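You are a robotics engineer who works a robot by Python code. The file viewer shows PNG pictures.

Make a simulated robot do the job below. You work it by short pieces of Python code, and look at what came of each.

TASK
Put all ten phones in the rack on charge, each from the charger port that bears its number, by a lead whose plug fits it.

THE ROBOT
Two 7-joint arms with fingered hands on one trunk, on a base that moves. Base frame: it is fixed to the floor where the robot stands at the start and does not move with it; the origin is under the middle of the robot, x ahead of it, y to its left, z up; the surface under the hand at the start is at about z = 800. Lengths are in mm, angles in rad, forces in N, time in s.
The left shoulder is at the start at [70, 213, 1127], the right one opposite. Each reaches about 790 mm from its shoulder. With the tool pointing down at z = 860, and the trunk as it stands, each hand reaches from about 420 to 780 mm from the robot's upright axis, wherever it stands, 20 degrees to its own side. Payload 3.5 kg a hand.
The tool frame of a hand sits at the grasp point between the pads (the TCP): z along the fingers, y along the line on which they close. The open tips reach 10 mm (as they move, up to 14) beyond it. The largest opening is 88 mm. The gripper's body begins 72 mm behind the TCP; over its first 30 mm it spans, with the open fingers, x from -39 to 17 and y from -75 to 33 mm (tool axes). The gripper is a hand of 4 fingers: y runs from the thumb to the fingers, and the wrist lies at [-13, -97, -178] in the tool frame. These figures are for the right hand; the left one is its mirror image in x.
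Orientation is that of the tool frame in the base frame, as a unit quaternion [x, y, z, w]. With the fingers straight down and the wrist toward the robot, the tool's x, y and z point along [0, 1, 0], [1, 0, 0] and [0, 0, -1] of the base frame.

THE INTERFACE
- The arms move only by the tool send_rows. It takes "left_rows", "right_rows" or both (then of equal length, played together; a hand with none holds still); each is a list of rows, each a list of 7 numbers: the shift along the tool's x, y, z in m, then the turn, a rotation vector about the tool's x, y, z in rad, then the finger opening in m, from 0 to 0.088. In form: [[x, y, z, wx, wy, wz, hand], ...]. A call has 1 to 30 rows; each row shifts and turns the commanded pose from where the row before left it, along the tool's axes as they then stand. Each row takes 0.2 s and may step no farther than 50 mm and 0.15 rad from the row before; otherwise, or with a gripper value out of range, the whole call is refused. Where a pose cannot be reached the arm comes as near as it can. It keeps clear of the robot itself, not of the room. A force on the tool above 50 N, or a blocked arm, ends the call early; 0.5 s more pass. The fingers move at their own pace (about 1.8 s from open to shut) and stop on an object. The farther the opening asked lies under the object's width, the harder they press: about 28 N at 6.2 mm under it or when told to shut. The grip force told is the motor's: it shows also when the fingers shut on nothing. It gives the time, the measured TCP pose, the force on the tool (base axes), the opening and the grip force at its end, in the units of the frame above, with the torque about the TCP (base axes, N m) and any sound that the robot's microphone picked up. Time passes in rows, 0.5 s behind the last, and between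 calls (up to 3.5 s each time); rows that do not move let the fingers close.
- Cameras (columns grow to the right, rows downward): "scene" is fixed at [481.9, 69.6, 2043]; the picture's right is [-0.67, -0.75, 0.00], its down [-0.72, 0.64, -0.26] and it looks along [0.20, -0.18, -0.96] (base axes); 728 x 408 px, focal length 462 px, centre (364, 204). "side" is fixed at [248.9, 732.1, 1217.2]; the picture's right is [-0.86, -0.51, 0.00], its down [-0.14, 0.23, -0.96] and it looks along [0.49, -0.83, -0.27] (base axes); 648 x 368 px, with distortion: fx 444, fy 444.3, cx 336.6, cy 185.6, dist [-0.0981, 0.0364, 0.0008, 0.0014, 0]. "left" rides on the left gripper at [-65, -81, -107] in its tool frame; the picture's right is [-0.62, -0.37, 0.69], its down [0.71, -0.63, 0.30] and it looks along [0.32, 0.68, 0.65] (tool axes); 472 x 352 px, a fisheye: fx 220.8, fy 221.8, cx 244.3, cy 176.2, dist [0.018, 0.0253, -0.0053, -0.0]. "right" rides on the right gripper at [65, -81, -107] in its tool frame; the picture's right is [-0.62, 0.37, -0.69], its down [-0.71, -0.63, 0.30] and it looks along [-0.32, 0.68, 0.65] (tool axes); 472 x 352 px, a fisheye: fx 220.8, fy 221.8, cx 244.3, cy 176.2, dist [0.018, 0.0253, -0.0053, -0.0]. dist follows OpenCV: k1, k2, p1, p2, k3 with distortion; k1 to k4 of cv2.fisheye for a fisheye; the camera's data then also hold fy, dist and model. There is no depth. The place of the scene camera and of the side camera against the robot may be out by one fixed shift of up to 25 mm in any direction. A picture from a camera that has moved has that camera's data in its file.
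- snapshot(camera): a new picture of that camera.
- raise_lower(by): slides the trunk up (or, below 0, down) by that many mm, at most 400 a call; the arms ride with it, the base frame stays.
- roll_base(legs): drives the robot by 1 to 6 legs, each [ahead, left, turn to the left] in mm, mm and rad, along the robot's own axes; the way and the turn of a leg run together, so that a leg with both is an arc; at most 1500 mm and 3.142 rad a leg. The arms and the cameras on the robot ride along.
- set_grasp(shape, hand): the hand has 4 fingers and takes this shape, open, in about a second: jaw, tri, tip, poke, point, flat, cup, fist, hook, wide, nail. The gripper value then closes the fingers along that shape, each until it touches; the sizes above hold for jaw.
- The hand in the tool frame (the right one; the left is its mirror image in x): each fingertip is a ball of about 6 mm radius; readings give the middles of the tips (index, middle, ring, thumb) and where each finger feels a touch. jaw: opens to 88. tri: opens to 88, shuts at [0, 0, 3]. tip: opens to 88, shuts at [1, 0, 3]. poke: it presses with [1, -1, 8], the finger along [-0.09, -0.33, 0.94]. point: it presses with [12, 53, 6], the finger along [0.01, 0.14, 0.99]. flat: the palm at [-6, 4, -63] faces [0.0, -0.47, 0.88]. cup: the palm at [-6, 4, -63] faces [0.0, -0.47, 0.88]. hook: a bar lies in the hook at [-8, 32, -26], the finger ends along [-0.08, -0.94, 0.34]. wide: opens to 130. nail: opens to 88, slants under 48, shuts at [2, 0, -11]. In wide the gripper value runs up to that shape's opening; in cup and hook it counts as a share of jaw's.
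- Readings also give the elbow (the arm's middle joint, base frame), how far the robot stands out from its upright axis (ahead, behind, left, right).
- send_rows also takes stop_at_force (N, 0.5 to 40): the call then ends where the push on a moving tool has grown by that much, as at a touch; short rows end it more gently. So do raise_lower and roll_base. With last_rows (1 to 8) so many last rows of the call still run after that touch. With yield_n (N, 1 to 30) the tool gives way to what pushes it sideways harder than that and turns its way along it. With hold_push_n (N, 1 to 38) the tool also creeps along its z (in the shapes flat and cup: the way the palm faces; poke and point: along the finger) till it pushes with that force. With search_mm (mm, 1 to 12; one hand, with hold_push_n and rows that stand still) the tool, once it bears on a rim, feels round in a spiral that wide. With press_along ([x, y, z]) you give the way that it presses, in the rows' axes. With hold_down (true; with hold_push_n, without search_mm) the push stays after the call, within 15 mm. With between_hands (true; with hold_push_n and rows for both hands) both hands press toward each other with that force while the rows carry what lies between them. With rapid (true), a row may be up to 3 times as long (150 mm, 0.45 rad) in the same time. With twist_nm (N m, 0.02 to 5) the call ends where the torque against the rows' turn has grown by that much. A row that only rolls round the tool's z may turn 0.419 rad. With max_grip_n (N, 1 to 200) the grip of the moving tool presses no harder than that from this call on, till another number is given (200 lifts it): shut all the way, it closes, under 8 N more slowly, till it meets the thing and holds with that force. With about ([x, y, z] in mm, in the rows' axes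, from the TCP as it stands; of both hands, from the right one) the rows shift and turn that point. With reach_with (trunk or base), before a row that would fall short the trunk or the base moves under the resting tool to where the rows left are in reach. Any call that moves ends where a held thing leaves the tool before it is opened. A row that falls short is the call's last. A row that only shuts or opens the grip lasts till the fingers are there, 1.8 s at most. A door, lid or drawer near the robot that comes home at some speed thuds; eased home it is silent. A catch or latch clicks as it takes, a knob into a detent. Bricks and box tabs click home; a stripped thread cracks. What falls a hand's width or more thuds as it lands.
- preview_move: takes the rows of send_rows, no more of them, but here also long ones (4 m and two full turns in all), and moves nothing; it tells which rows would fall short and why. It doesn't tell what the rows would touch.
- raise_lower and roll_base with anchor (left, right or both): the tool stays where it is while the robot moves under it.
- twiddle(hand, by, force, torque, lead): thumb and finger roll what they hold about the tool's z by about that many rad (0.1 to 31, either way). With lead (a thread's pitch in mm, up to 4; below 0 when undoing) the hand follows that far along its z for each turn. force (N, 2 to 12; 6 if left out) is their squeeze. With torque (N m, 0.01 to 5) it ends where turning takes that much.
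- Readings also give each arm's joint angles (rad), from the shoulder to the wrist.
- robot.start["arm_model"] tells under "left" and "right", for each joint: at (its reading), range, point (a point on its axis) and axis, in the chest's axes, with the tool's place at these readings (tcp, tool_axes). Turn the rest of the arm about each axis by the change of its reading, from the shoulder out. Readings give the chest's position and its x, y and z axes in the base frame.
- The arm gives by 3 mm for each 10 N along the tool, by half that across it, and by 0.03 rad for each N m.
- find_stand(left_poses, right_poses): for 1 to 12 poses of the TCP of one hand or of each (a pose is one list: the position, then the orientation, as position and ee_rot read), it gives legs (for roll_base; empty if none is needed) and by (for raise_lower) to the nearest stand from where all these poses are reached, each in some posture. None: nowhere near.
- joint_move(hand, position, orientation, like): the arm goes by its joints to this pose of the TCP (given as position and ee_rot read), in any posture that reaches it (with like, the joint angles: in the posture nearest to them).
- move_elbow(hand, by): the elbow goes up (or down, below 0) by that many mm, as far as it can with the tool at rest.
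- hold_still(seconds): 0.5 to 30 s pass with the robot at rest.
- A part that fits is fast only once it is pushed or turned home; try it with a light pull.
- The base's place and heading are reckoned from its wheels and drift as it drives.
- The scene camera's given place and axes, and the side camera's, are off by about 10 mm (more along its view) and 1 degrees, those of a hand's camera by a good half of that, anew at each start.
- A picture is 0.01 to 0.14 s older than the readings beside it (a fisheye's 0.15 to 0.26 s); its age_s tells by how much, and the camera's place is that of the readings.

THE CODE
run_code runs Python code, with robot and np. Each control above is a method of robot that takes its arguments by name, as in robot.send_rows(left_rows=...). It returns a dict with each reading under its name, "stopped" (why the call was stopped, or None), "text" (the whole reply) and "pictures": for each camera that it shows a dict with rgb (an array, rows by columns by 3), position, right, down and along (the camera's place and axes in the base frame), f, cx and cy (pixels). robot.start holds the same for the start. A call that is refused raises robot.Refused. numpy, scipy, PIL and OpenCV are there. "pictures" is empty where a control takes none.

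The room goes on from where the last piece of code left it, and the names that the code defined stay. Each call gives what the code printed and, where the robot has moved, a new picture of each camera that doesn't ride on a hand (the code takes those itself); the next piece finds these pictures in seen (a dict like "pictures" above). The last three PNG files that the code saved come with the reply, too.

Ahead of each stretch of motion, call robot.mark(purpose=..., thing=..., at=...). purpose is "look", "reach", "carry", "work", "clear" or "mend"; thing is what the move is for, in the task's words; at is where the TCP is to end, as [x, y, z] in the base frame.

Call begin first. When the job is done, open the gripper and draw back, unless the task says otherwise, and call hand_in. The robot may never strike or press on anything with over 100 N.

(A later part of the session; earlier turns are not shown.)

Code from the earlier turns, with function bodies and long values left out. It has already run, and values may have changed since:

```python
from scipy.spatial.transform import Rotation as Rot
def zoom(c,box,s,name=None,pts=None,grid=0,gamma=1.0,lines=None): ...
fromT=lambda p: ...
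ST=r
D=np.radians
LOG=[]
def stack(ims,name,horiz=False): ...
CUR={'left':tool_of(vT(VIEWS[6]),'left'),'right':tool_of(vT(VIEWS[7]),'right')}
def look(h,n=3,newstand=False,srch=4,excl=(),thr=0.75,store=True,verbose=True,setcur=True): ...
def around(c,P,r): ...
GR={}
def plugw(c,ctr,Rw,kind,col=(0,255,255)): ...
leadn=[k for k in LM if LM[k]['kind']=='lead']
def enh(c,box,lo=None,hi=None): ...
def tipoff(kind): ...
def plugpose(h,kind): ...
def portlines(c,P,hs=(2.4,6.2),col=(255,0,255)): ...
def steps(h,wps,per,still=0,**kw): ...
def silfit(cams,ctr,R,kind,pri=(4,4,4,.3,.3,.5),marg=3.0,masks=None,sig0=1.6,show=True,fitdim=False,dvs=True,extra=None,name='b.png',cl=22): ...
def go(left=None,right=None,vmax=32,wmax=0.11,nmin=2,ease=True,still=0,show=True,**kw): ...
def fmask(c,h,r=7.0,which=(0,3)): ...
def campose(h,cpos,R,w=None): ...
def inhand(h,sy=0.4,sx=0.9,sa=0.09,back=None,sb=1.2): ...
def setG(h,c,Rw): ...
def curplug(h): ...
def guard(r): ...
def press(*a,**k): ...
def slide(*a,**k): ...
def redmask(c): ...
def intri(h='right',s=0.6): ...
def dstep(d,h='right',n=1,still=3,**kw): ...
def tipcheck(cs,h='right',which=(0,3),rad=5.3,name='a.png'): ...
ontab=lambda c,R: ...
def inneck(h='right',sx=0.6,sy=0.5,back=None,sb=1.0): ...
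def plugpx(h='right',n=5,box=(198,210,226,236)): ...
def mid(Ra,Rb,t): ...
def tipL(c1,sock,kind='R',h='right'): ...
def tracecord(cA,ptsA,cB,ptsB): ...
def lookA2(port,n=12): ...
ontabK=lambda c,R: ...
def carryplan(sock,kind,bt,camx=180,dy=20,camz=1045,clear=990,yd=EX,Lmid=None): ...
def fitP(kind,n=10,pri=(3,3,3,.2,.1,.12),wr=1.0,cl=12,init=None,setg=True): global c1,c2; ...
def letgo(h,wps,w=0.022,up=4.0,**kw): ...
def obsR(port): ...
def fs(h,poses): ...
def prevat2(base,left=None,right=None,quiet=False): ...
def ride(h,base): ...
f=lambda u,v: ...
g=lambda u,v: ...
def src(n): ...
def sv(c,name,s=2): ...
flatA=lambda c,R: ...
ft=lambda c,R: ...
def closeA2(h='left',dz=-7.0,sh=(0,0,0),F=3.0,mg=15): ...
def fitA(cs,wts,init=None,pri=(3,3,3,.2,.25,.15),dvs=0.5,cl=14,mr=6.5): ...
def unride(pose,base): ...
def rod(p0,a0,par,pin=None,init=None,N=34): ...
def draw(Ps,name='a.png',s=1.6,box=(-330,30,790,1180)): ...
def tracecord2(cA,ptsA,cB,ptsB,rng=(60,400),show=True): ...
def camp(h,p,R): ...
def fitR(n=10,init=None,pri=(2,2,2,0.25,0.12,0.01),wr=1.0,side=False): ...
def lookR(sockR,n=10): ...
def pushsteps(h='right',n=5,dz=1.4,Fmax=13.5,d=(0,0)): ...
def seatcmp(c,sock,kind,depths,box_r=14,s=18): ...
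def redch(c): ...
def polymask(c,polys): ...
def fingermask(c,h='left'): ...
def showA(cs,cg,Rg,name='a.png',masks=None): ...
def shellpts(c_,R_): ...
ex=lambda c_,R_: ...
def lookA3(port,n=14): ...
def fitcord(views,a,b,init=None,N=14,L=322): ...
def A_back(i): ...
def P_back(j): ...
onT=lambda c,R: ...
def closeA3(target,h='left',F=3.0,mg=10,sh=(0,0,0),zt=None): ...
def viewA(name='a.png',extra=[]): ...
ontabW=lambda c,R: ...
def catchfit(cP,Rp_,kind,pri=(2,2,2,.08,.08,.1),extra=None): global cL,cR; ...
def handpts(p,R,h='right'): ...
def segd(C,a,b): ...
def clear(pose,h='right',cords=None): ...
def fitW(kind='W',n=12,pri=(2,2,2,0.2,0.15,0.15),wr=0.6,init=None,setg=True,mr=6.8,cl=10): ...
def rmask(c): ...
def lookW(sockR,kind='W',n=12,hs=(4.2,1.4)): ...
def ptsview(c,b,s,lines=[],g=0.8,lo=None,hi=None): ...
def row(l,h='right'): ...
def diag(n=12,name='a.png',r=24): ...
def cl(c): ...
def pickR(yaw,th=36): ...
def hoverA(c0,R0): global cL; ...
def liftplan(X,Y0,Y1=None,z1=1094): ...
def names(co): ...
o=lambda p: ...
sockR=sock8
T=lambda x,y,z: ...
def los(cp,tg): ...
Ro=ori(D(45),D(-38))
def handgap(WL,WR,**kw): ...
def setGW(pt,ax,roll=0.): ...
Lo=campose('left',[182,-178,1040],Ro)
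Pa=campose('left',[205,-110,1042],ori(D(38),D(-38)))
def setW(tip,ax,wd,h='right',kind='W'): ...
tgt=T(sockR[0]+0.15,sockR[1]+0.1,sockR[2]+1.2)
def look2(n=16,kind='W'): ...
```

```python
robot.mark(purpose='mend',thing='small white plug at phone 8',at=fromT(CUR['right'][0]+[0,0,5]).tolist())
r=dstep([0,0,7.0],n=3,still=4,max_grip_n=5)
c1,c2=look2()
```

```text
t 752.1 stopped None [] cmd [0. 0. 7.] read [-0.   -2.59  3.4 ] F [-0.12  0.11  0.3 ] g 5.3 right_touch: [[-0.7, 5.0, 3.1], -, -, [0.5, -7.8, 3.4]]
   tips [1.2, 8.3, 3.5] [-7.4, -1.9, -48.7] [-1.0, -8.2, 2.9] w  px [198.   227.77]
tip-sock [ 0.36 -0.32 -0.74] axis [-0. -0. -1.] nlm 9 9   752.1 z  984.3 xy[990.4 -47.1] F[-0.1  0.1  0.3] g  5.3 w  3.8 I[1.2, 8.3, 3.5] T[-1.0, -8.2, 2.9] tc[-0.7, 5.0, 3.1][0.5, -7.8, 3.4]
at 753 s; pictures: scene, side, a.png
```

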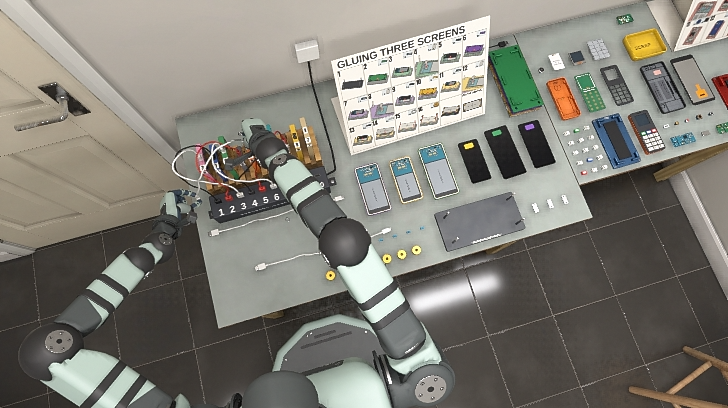

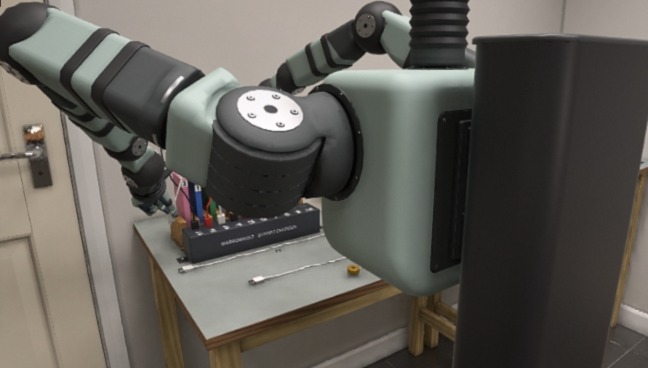

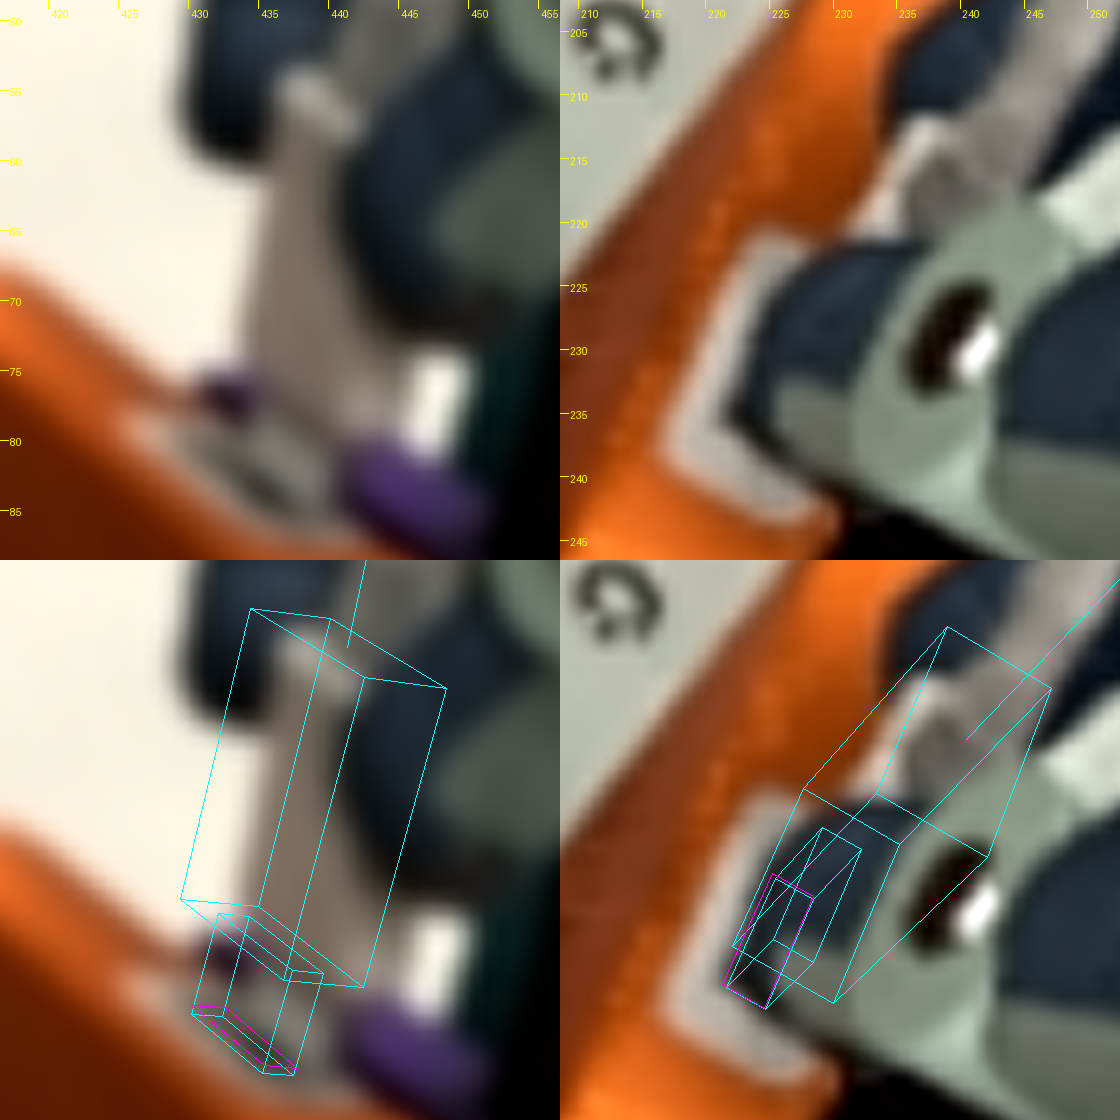

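```python
print(ST['text'][-900:])
cg,Rg=curplug('right')
c1=look('left',20,excl=leadn,verbose=False,store=False);c2=look('right',20,excl=leadn,verbose=False,store=False)
init=(cg+[-1.5,-2.5,-0.5],Rot.from_rotvec([-0.1,0.03,-0.2]).as_matrix()@Rg)
c3,R3=silfit([(c1,1.0),(c2,0.7)],*init,'W',masks=[fmask(c1,'right',7.2),rmask(c2)],cl=8,dvs=0.15,pri=(2.5,2.5,2.5,.25,.2,.2),extra=inhand('right',sy=0.8,sx=2.0,sa=0.3))
print('tip-sock',c3+R3[:,2]*tipoff('W')-sockR)
ims=[]
for x,rr,z,g in((c1,22,12,1.0),(c2,22,16,1.0)):
    b=around(x,sockR+[0,-2,z],rr);e=enh(x,b);s=640/(b[2]-b[0])
    ims.append(stack([zoom(e,b,s,grid=5,gamma=g),zoom(e,b,s,gamma=g,lines=plugw(x,c3,R3,'W')+portlines(x,sockR,(4.2,1.4)))],None))
stack(ims,'a.png',True)
```

```text
1.81, 0.175, 0.363, 0.101]
left_elbow: [792.6, 455.4, 1238.0]
right_position: [990.4, -47.1, 984.3]
right_ee_rot: [0.851, 0.495, 0.168, -0.055]
right_contact_force: [-1.2, -0.5, 0.4]
right_mean force: [-0.06, 0.15, 0.3]
right_wrist_torque: [-0.04, 0.0, 0.01]
right_width: 3.8
right_grip_force: 5.3
right_shape: tip
right_fingertips: [[1.2, 8.3, 3.5], [-7.4, -1.9, -48.7], [-20.6, -4.6, -54.5], [-1.0, -8.2, 2.9]]
right_touch: [[-0.7, 5.0, 3.1], -, -, [0.5, -7.8, 3.4]]
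right_joint angles: [2.178, -0.25, 0.225, 1.122, 0.031, -0.239, 0.459]
right_elbow: [590.0, -18.1, 1267.2]
right joints allow a turn about the tool's z of: [0.349, -1.047]
trunk travel left (down, up): [-691.0, 149.0]
robot x, y, heading: [364.9, 242.1, -0.47]
stands out: [718.0, 265.0, 461.0, 276.0]
chest position: [371.4, 243.5, 1127.5]
chest axes: [[0.8907, -0.4546, -0.004], [0.4546, 0.8907, -0.0013], [0.0041, -0.0007, 1.0]]
ctr [ 398.38 -204.66  972.1 ] axis [-0.25  0.14 -0.96] width dir [ 0.94  0.29 -0.21] 
 q [-1.86 -0.08  1.12] [ 12.    14.46 -28.04] sd [0.38 0.7  0.32] [2.78 2.79 2.36] dim [ 6.5 11.7 19.3] px [-0.03 -0.01 -0.01 -0.02] cost 129.2
tip-sock [-5.85 -2.33 -1.44]
at 753 s; pictures: b.png, a.png
```

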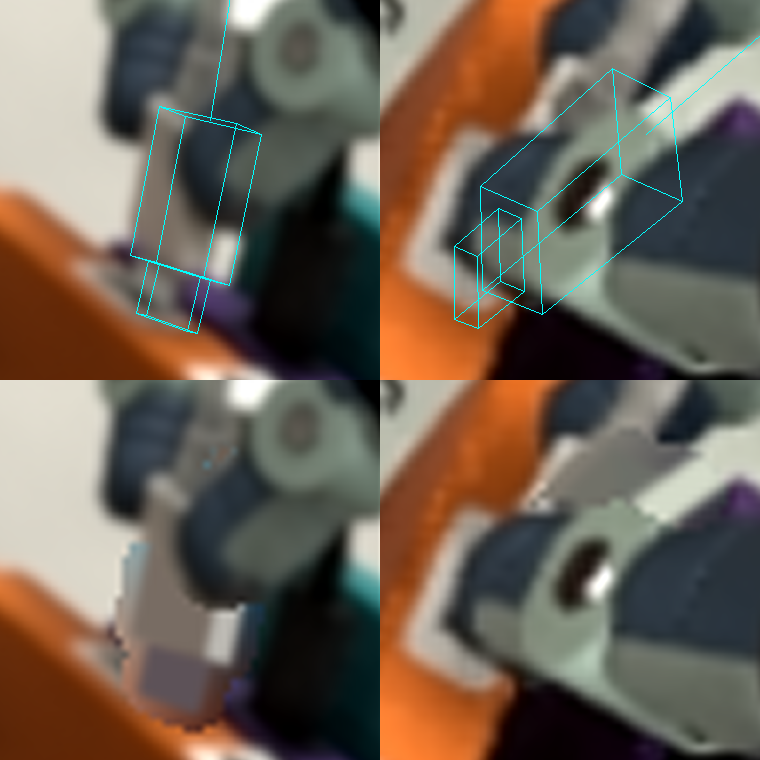

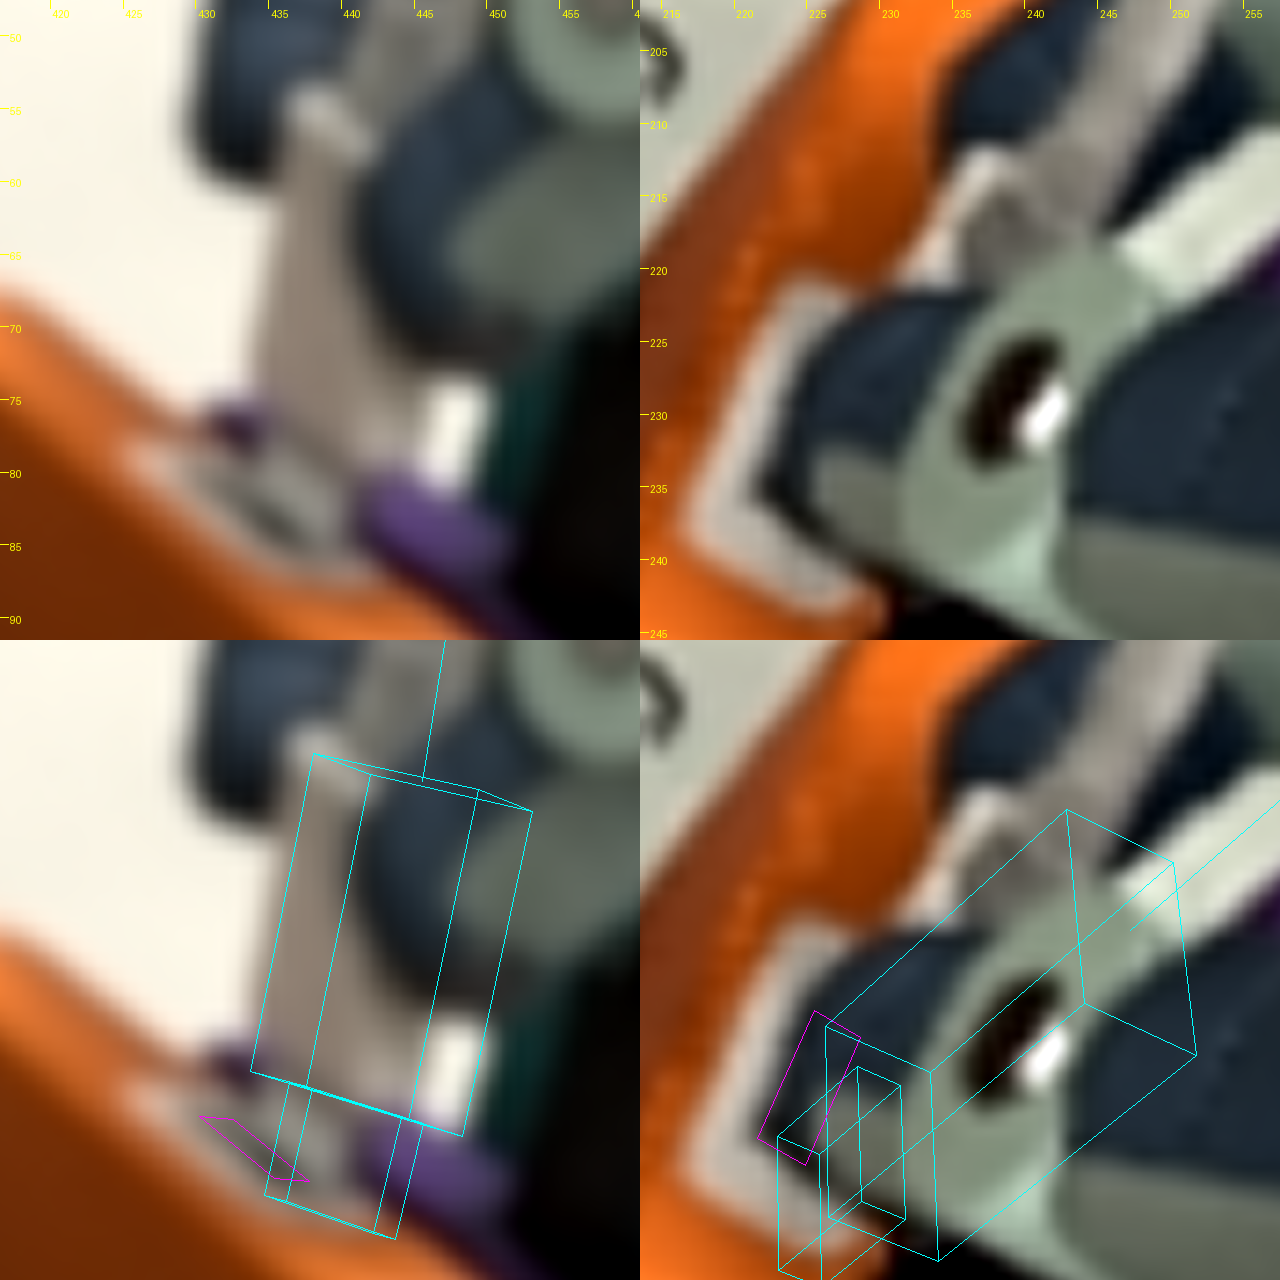

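```python
setW(sockR+[-2.0,-2.1,0.0],[0,-0.07,-1],[np.cos(D(-11)),np.sin(D(-11)),0])
cg,Rg=curplug('right');ims=[]
for x,rr,z,g in((c1,22,12,1.0),(c2,22,16,1.0)):
    b=around(x,sockR+[0,-2,z],rr);e=enh(x,b);s=640/(b[2]-b[0])
    ims.append(zoom(e,b,s,gamma=g,lines=plugw(x,cg,Rg,'W')+portlines(x,sockR,(4.2,1.4))))
stack(ims,'b.png',True)
tgt=T(sockR[0],sockR[1],sockR[2]+2.8);p,R=CUR['right']
print(tgt[0]-p,Rot.from_matrix(tgt[1]@R.T).as_rotvec(degrees=True),GR['right'])
```

```text
[2.06 0.59 2.83] [ 3.99  0.38 10.97] (array([-3.  , -1.8 ,  7.58]), array([[ 0.9 , -0.15, -0.41],
       [ 0.13,  0.99, -0.07],
       [ 0.41,  0.01,  0.91]]))
at 753 s; pictures: b.png
```

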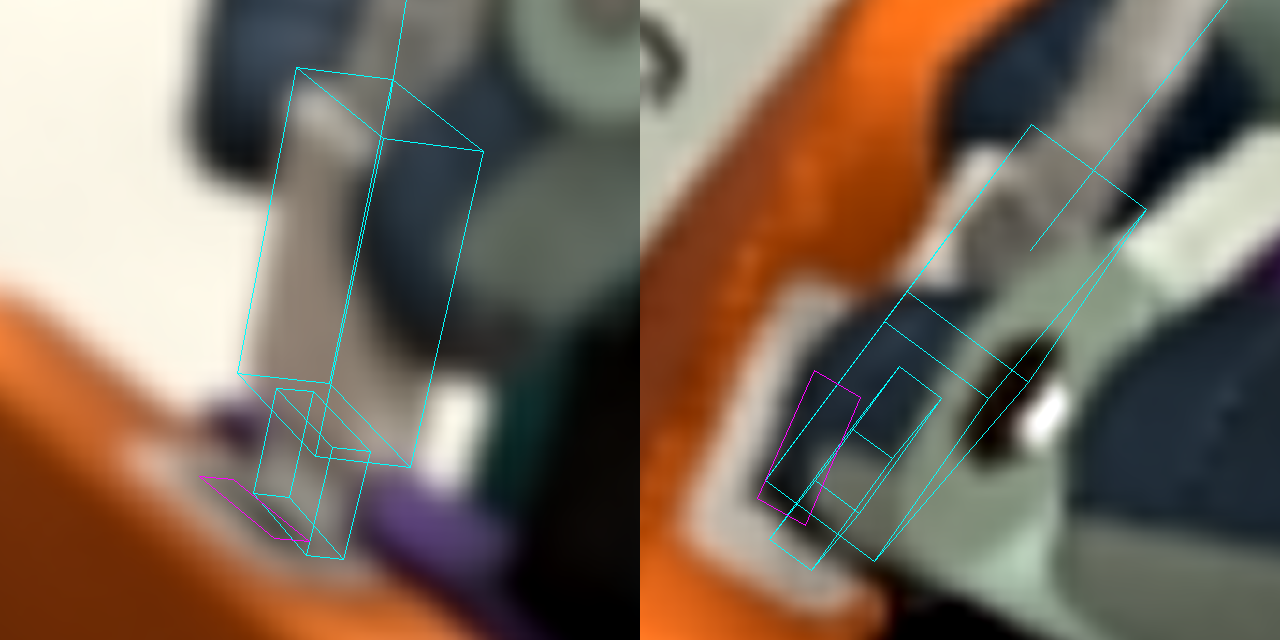

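```python
c1diag=c1;c2diag=c2
robot.mark(purpose='look',thing='small white plug at the socket of phone 8',at=fromT(Lo[0]).tolist())
Lo=campose('left',[186,-184,1032],Ro)
r=guard(go(left=[Pa,Lo],vmax=24,still=2))
c1,c2=lookW(sockR,n=20)
```

```text
t 755.3 stopped: None []
  left T [ 255.2 -133.7  911.6] F [-0.1 -0.2  0. ] w 12.9 g 6.8 q [2.14 0.19 0.76 2.05 0.97 0.65 1.21]  [[-0.5, 7.5, 2.4], -, -, [-0.3, -8.5, 2.7]]
tip-sock [-2.01 -2.67 -0.01] axis [-0.   -0.07 -1.  ] tips [1.2, 8.3, 3.5] [-0.9, -8.7, 3.0] F [0.18 0.   0.43] nlm 14 9
at 755 s; pictures: scene, side, a.png
```

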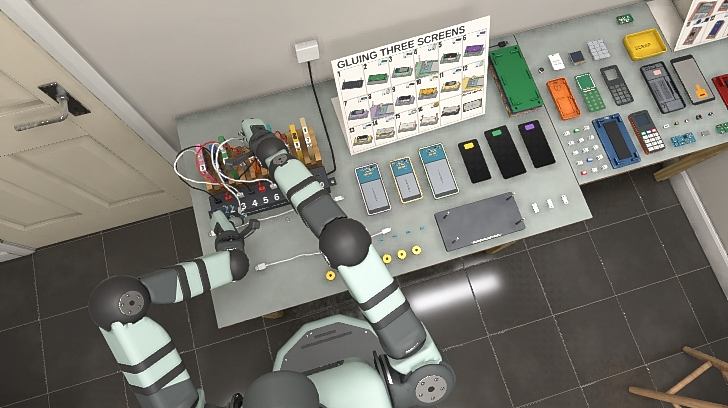

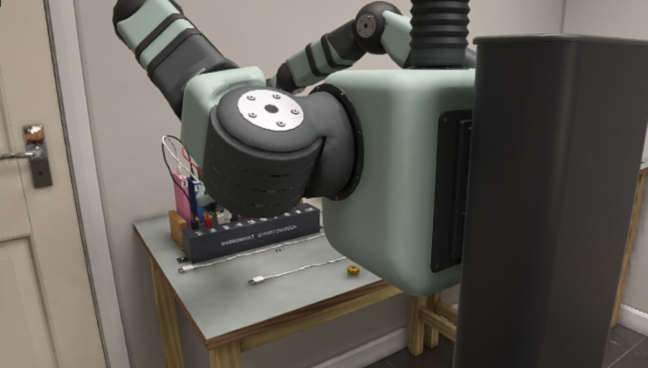

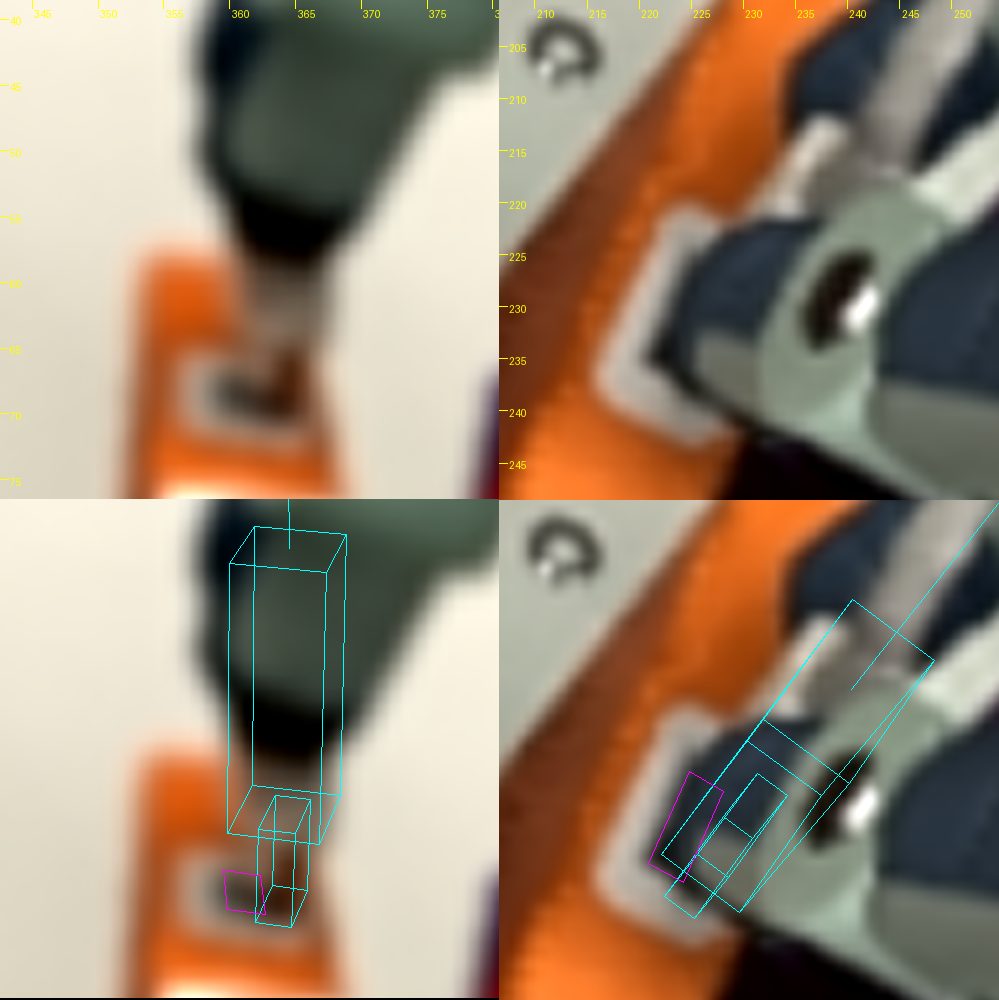

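```python
def show3(cs,cg,Rg,name='a.png',kind='W',hs=(4.2,1.4)):
    ims=[]
    for x in cs:
        b=around(x,sockR+[0,-1,14],21);e=enh(x,b);s=520/(b[2]-b[0])
        ims.append(stack([zoom(e,b,s,grid=5),zoom(e,b,s,lines=plugw(x,cg,Rg,kind)+portlines(x,sockR,hs))],None))
    stack(ims,name,True)
setW(sockR+[-1.0,-3.0,-0.3],[0.07,-0.135,-1],[np.cos(D(-7)),np.sin(D(-7)),0])
cg,Rg=curplug('right');show3([c1diag,c1,c2],cg,Rg)
c3,R3=silfit([(c1diag,1.0),(c1,1.0),(c2,0.4)],cg,Rg,'W',masks=[fmask(c1diag,'right',7.6),fmask(c1,'right',7.6),rmask(c2)],cl=6,dvs=0.15,pri=(1,1,1,.08,.06,.06),extra=lambda c,R:[((c+R[:,2]*tipoff('W'))[2]-sockR[2]-0.3)/0.3],show=False)
print('tip-sock',c3+R3[:,2]*tipoff('W')-sockR);show3([c1diag,c1,c2],c3,R3,'b.png')
```

```text
ctr [ 394.45 -200.85  974.47] axis [-0.08 -0.11 -0.99] width dir [ 1.    0.01 -0.08] 
 q [-0.57 -3.3  -0.93] [ 8.68  0.81 -8.18] sd [0.18 0.34 0.23] [2.08 0.89 1.27] dim [ 6.5 11.7 19.3] px [-0.12 -0.05  0.07  0.06  0.01  0.01] cost 148.2
tip-sock [-6.9  -2.71  0.38]
at 755 s; pictures: a.png, b.png
```

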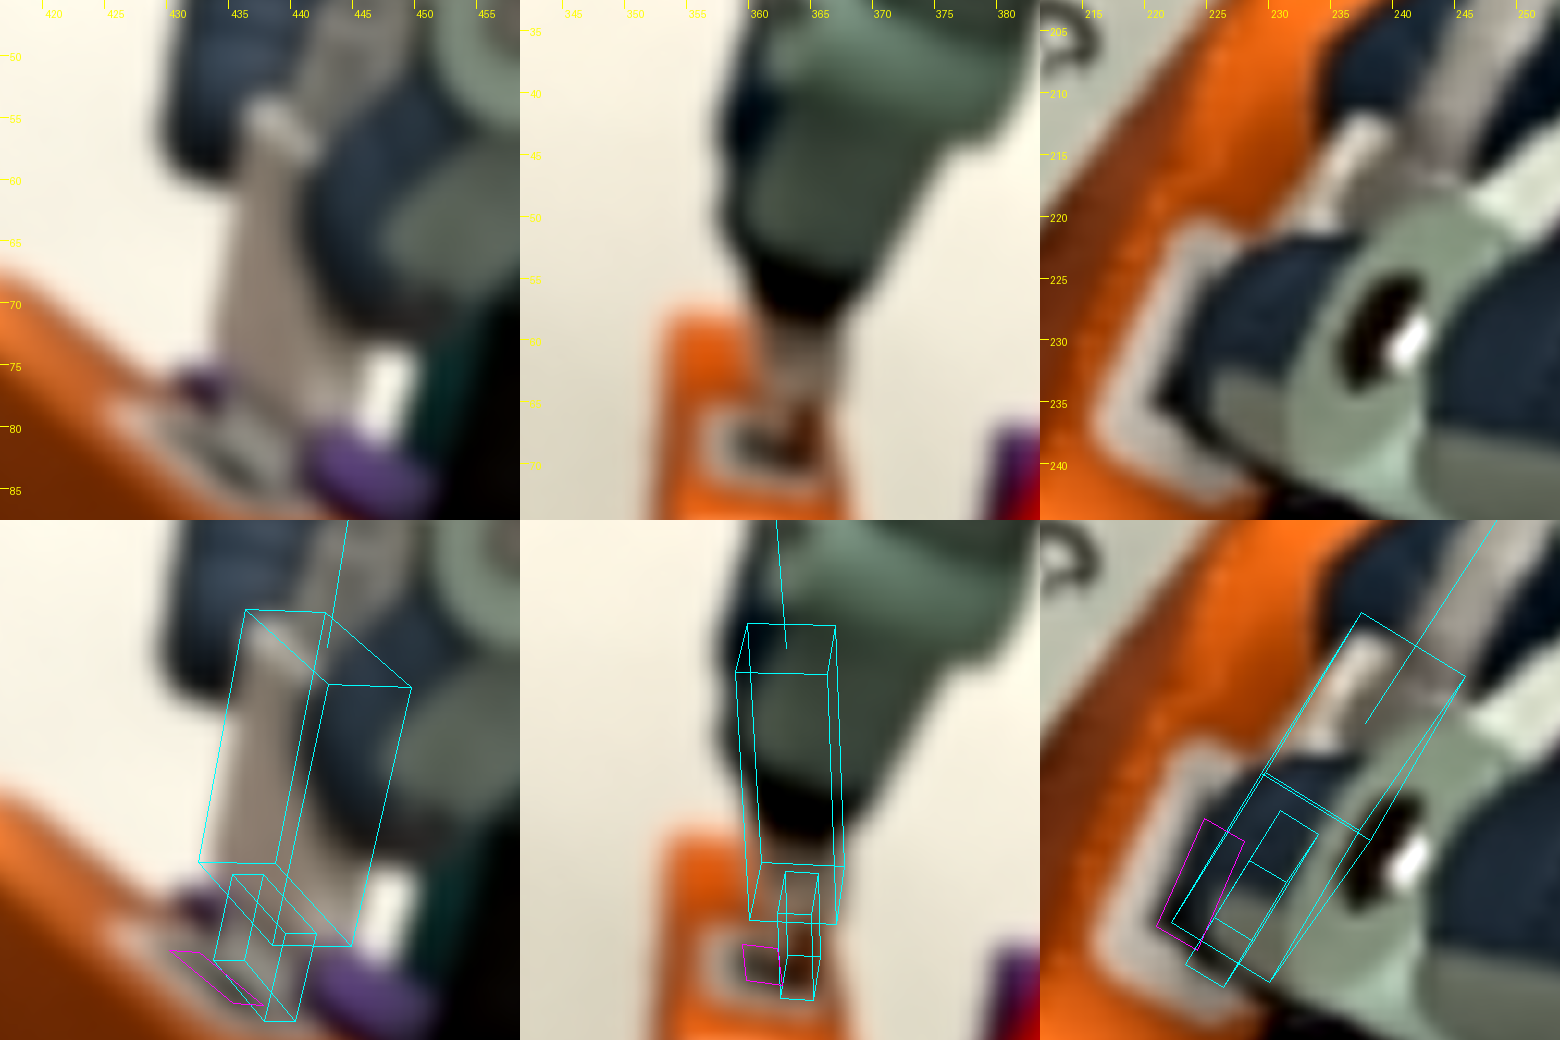

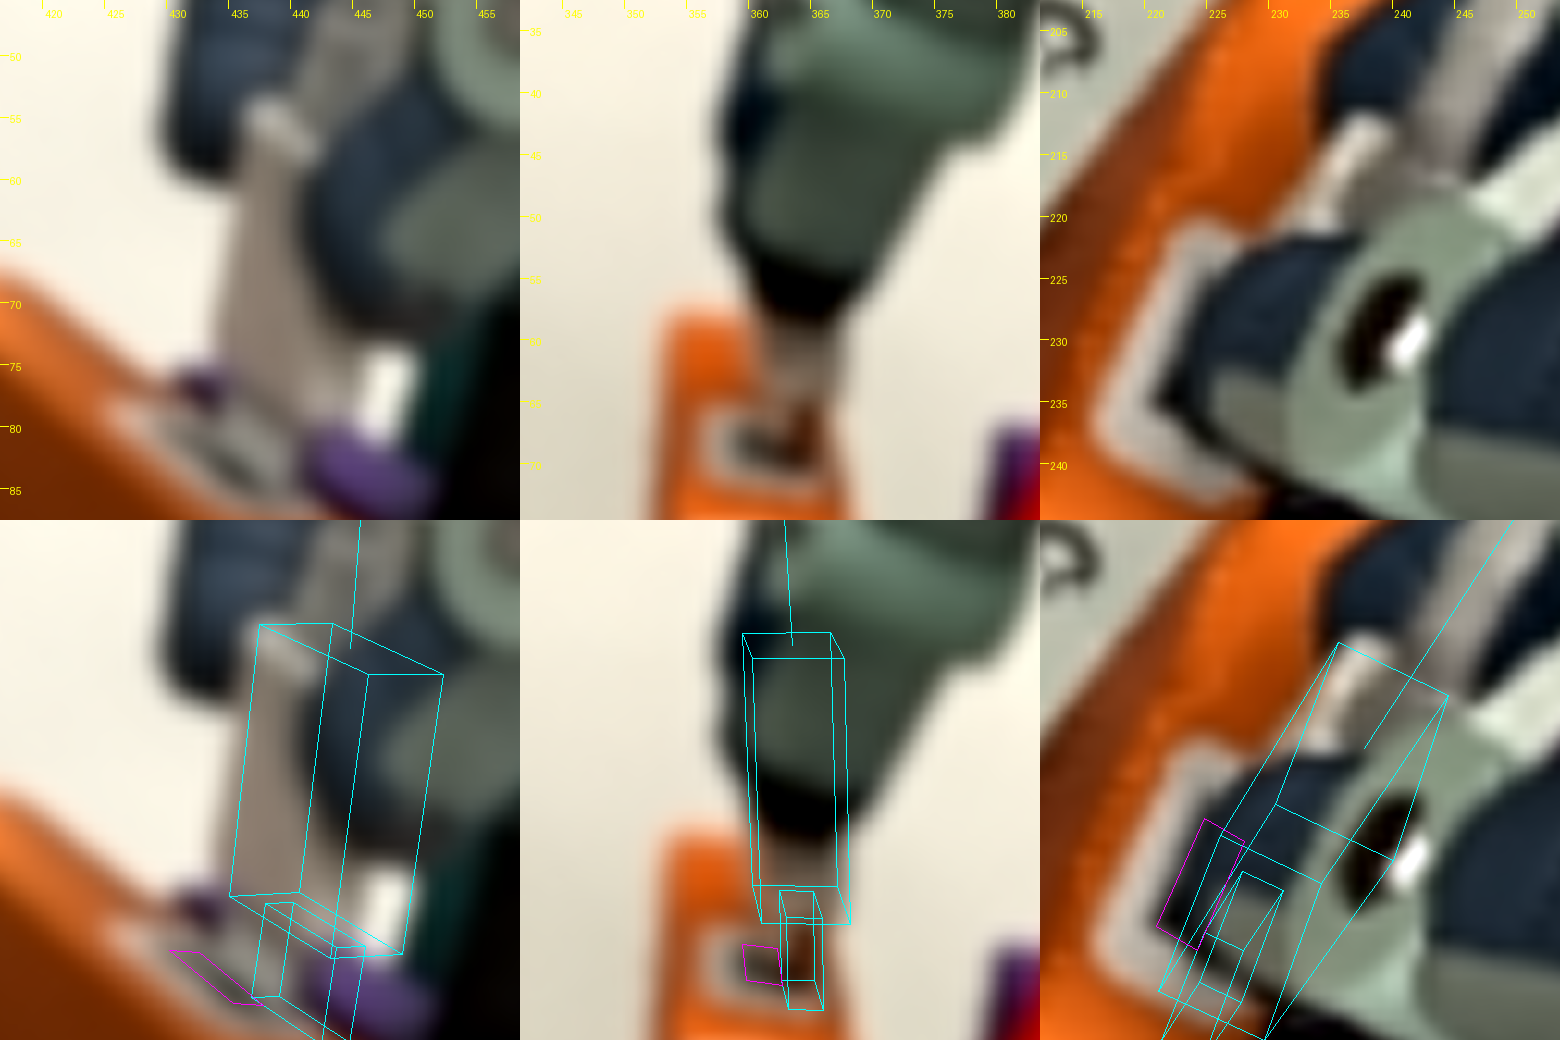

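```python
setW(sockR+[-1.2,-3.0,0.0],[0.06,-0.13,-1],[np.cos(D(-8)),np.sin(D(-8)),0])
p,R=CUR['right'];tgt=T(sockR[0],sockR[1],sockR[2]+2.6)
print(tgt[0]-p,Rot.from_matrix(tgt[1]@R.T).as_rotvec(degrees=True),GR['right'],clear(tgt,'right'))
robot.mark(purpose='mend',thing='small white plug over the socket of phone 8',at=fromT(tgt[0]).tolist())
r=guard(steps('right',[(p+[0,0,3.0],R),tgt],[2,4],still=2))
print(row(LOG[-1]))
c1,c2=lookW(sockR,n=16)
```

```text
[2.88 0.05 2.54] [7.16 3.91 7.72] (array([-2.44, -2.02,  7.9 ]), array([[ 0.89, -0.07, -0.46],
       [ 0.07,  1.  , -0.01],
       [ 0.46, -0.03,  0.89]])) {4: (-2, 6, [398, -225, 1018]), 5: (1, 2, [379, -231, 1041])}
t 757.2 stopped None [] cmd [2.88 0.05 2.54] read [2.61 1.7  1.8 ] F [ 0.25  0.08 -0.42] g 4.5 right_touch: [[0.8, 4.6, 3.5], -, -, [-1.4, -8.2, 2.7]]
  757.2 z  986.3 xy[993.1 -47.1] F[ 0.3  0.1 -0.4] g  4.5 w  2.7 I[1.2, 8.3, 3.5] T[-0.9, -8.7, 3.0] tc[0.8, 4.6, 3.5][-1.4, -8.2, 2.7]
tip-sock [-0.33  0.52  2.15] axis [-0.  0. -1.] tips [1.2, 8.3, 3.5] [-0.9, -8.7, 3.0] F [ 0.25  0.08 -0.42] nlm 14 8
at 757 s; pictures: scene, side, a.png
```

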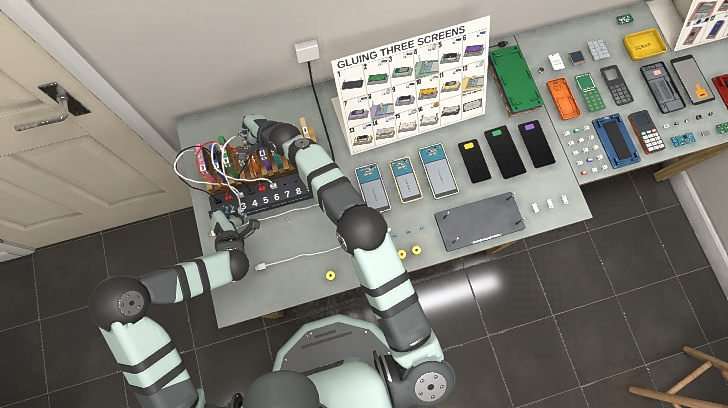

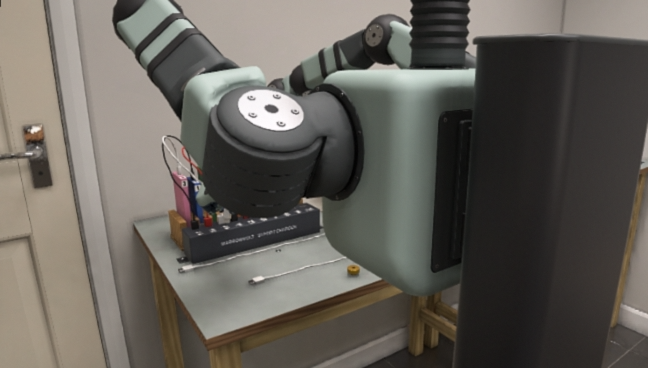

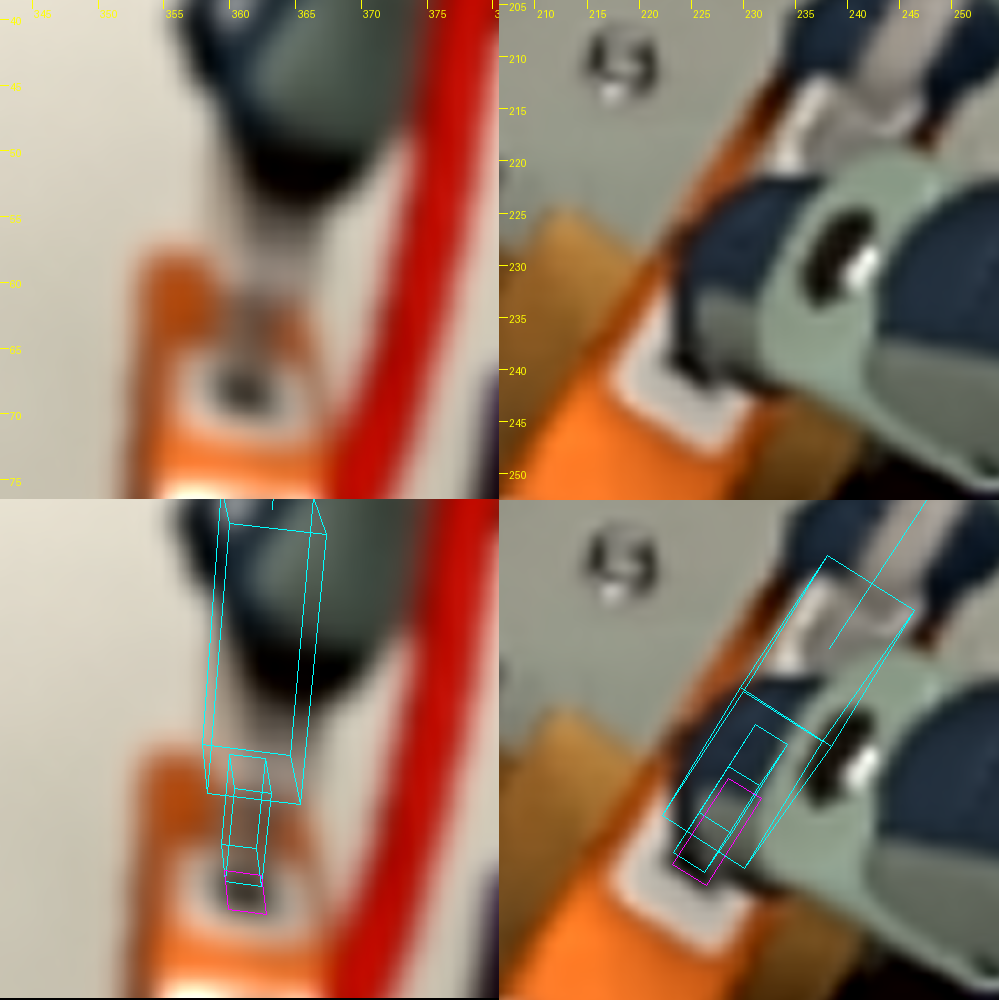

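```python
t,Rw=plugpose('right','W')
setW(t+[0,-0.6,0],[0,0,-1],[np.cos(D(4)),np.sin(D(4)),0])
tgt=T(sockR[0]+0.1,sockR[1],sockR[2]+1.0)
robot.mark(purpose='work',thing='small white plug into phone 8',at=fromT(tgt[0]+[0,0,-8]).tolist())
r=guard(steps('right',[tgt],[2],still=2))
print(row(LOG[-1]))
c1,c2=lookW(sockR,n=16)
```

```text
t 758.1 stopped None [] cmd [ 0.37 -0.07 -1.15] read [ 2.02 -0.19 -0.8 ] F [ 0.19 -0.38 -0.24] g 5.2 right_touch: [[0.7, 4.2, 2.3], -, -, [-0.9, -8.5, 2.7]]
  758.1 z  985.5 xy[994.8 -48.2] F[ 0.2 -0.4 -0.2] g  5.2 w  2.7 I[1.2, 8.3, 3.5] T[-0.9, -8.7, 3.0] tc[0.7, 4.2, 2.3][-0.9, -8.5, 2.7]
tip-sock [0.47 0.28 1.34] axis [-0.  0. -1.] tips [1.2, 8.3, 3.5] [-0.9, -8.7, 3.0] F [ 0.19 -0.38 -0.24] nlm 13 7
at 758 s; pictures: scene, side, a.png
```

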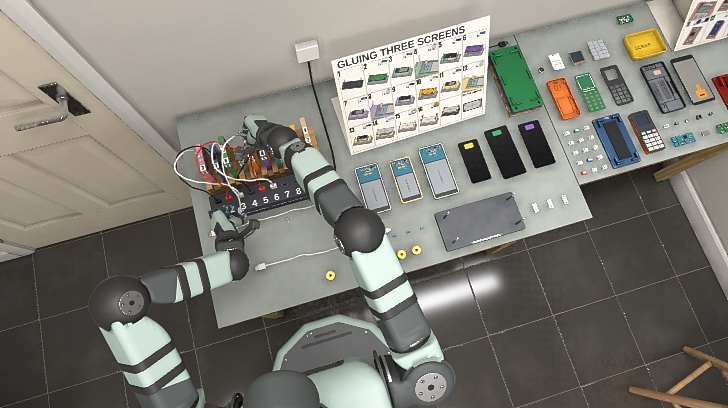

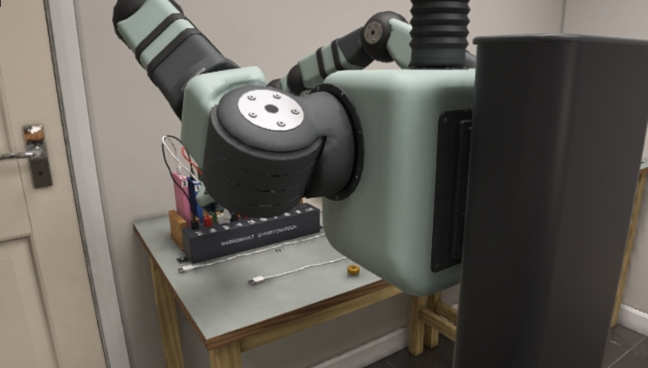

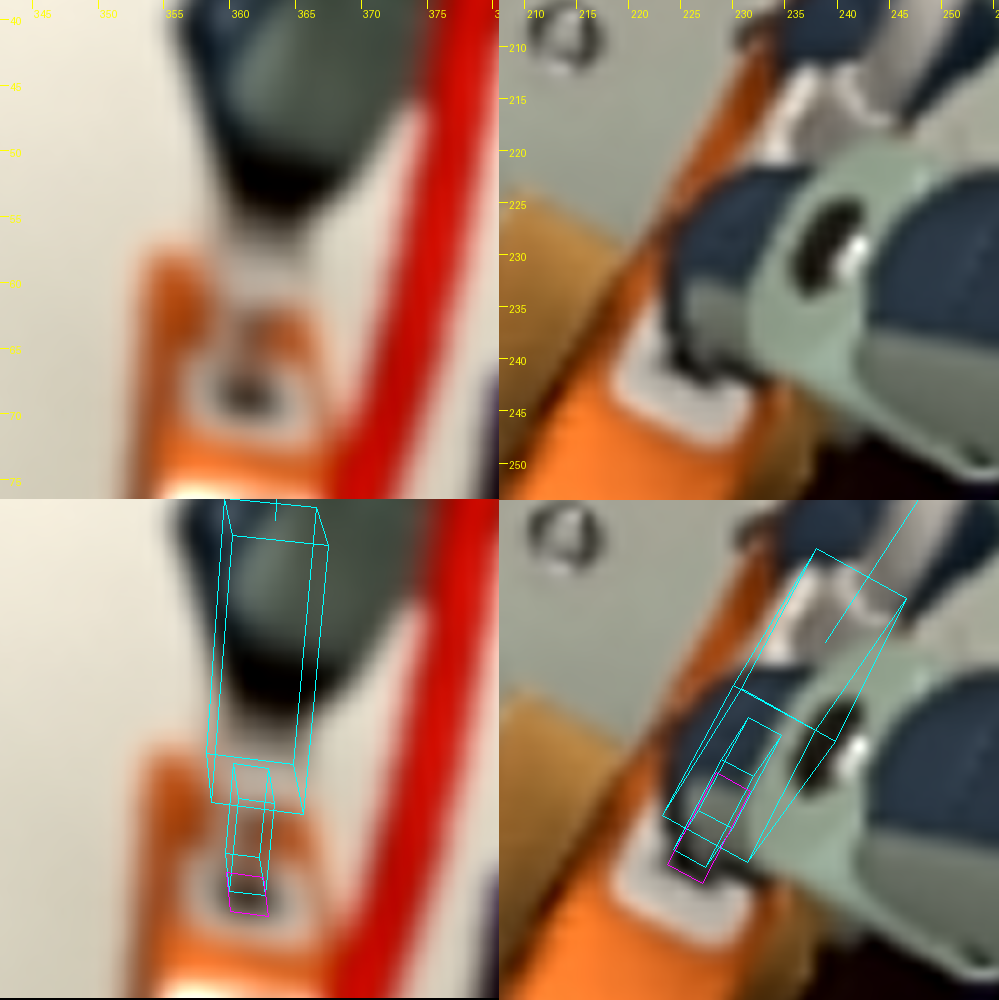

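```python
p,R=CUR['right']
r=guard(steps('right',[(p+[-0.1,-0.1,-6.5],R)],[6],still=2,stop_at_force=3))
print(row(LOG[-1]))
c1,c2=lookW(sockR,n=16)
```

```text
t 759.8 stopped stopped in row 6 (right hand): the force [] cmd [-0.1 -0.1 -6.5] read [-0.88 -1.13 -3.8 ] F [ 0.2  -1.03  1.6 ] g 4.8 right_touch: [[0.7, 4.0, 2.7], -, -, [0.0, -7.8, 3.3]]
  759.8 z  981.7 xy[993.5 -48.8] F[ 0.2 -1.   1.6] g  4.8 w  2.8 I[1.2, 8.3, 3.5] T[-0.9, -8.7, 3.0] tc[0.7, 4.0, 2.7][0.0, -7.8, 3.3]
tip-sock [ 0.64  0.08 -1.97] axis [-0.  0. -1.] tips [1.2, 8.3, 3.5] [-0.9, -8.7, 3.0] F [ 0.2  -1.03  1.6 ] nlm 12 8
at 760 s; pictures: scene, side, a.png
```

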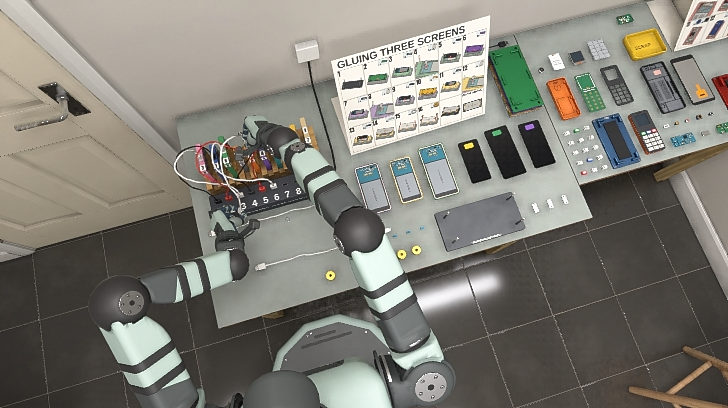

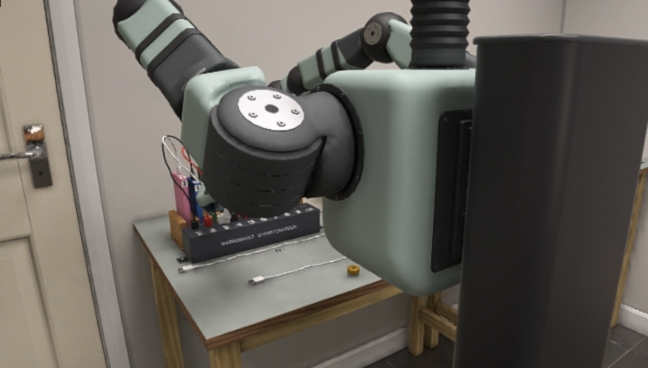

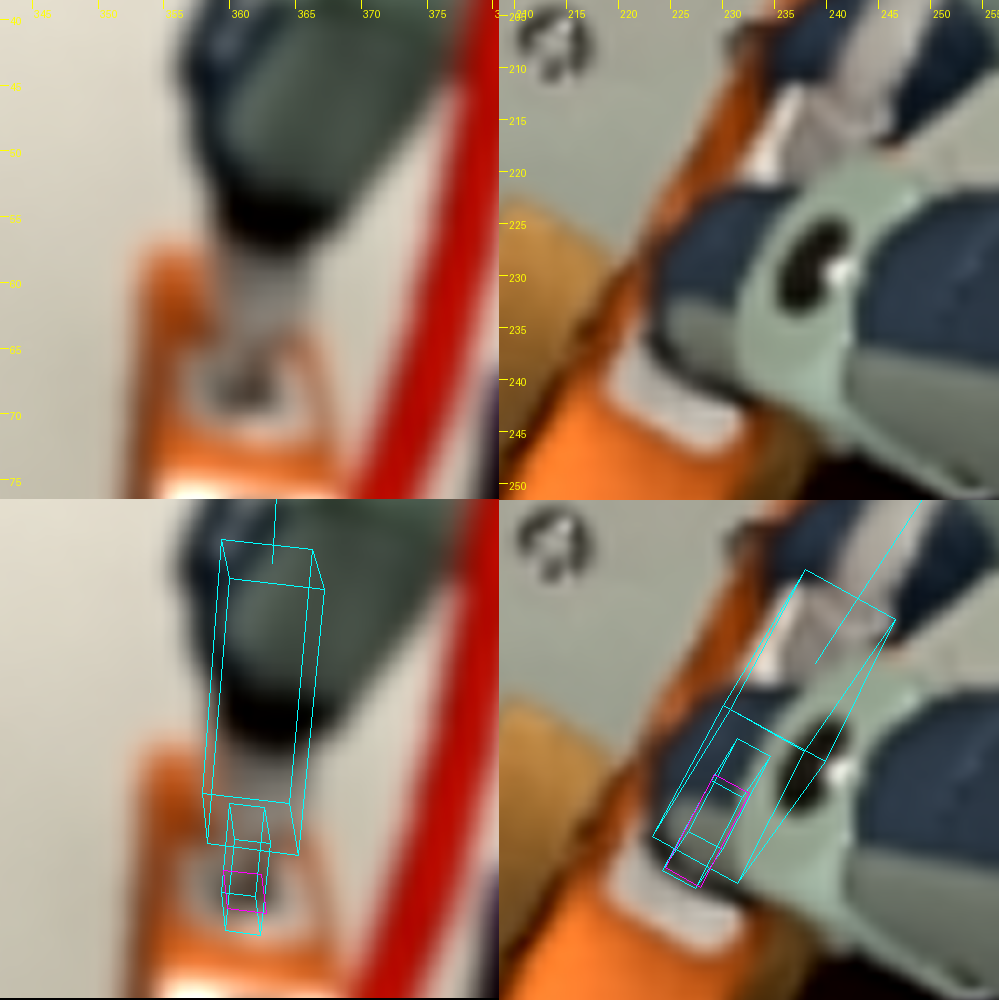

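```python
r=slide('right',7,[-0.4,-0.1,0],n=1,still=4,max_grip_n=8)
print(row(LOG[-1]))
c1,c2=lookW(sockR,n=16)
```

```text
t 761.0 stopped: None []
  right T [ 401.8 -200.7  982. ] F [0.6 0.3 4.6] w 3.9 g 8.0 q [ 2.1  -0.14  0.26  1.05 -0.1  -0.29  0.42]  [[0.6, 4.8, 2.7], -, -, [-0.5, -7.0, 1.6]]
moved [-0.49 -0.14  0.3 ] meanF [0.64 0.25 4.58]
  761.0 z  982.0 xy[993.  -48.7] F[0.6 0.3 4.6] g  8.0 w  3.9 I[1.2, 8.3, 3.5] T[-0.7, -7.7, 2.6] tc[0.6, 4.8, 2.7][-0.5, -7.0, 1.6]
tip-sock [ 0.14  0.11 -3.08] axis [-0.  0. -1.] tips [1.2, 8.3, 3.5] [-0.7, -7.7, 2.6] F [0.64 0.25 4.58] nlm 12 8
at 761 s; pictures: scene, side, a.png
```

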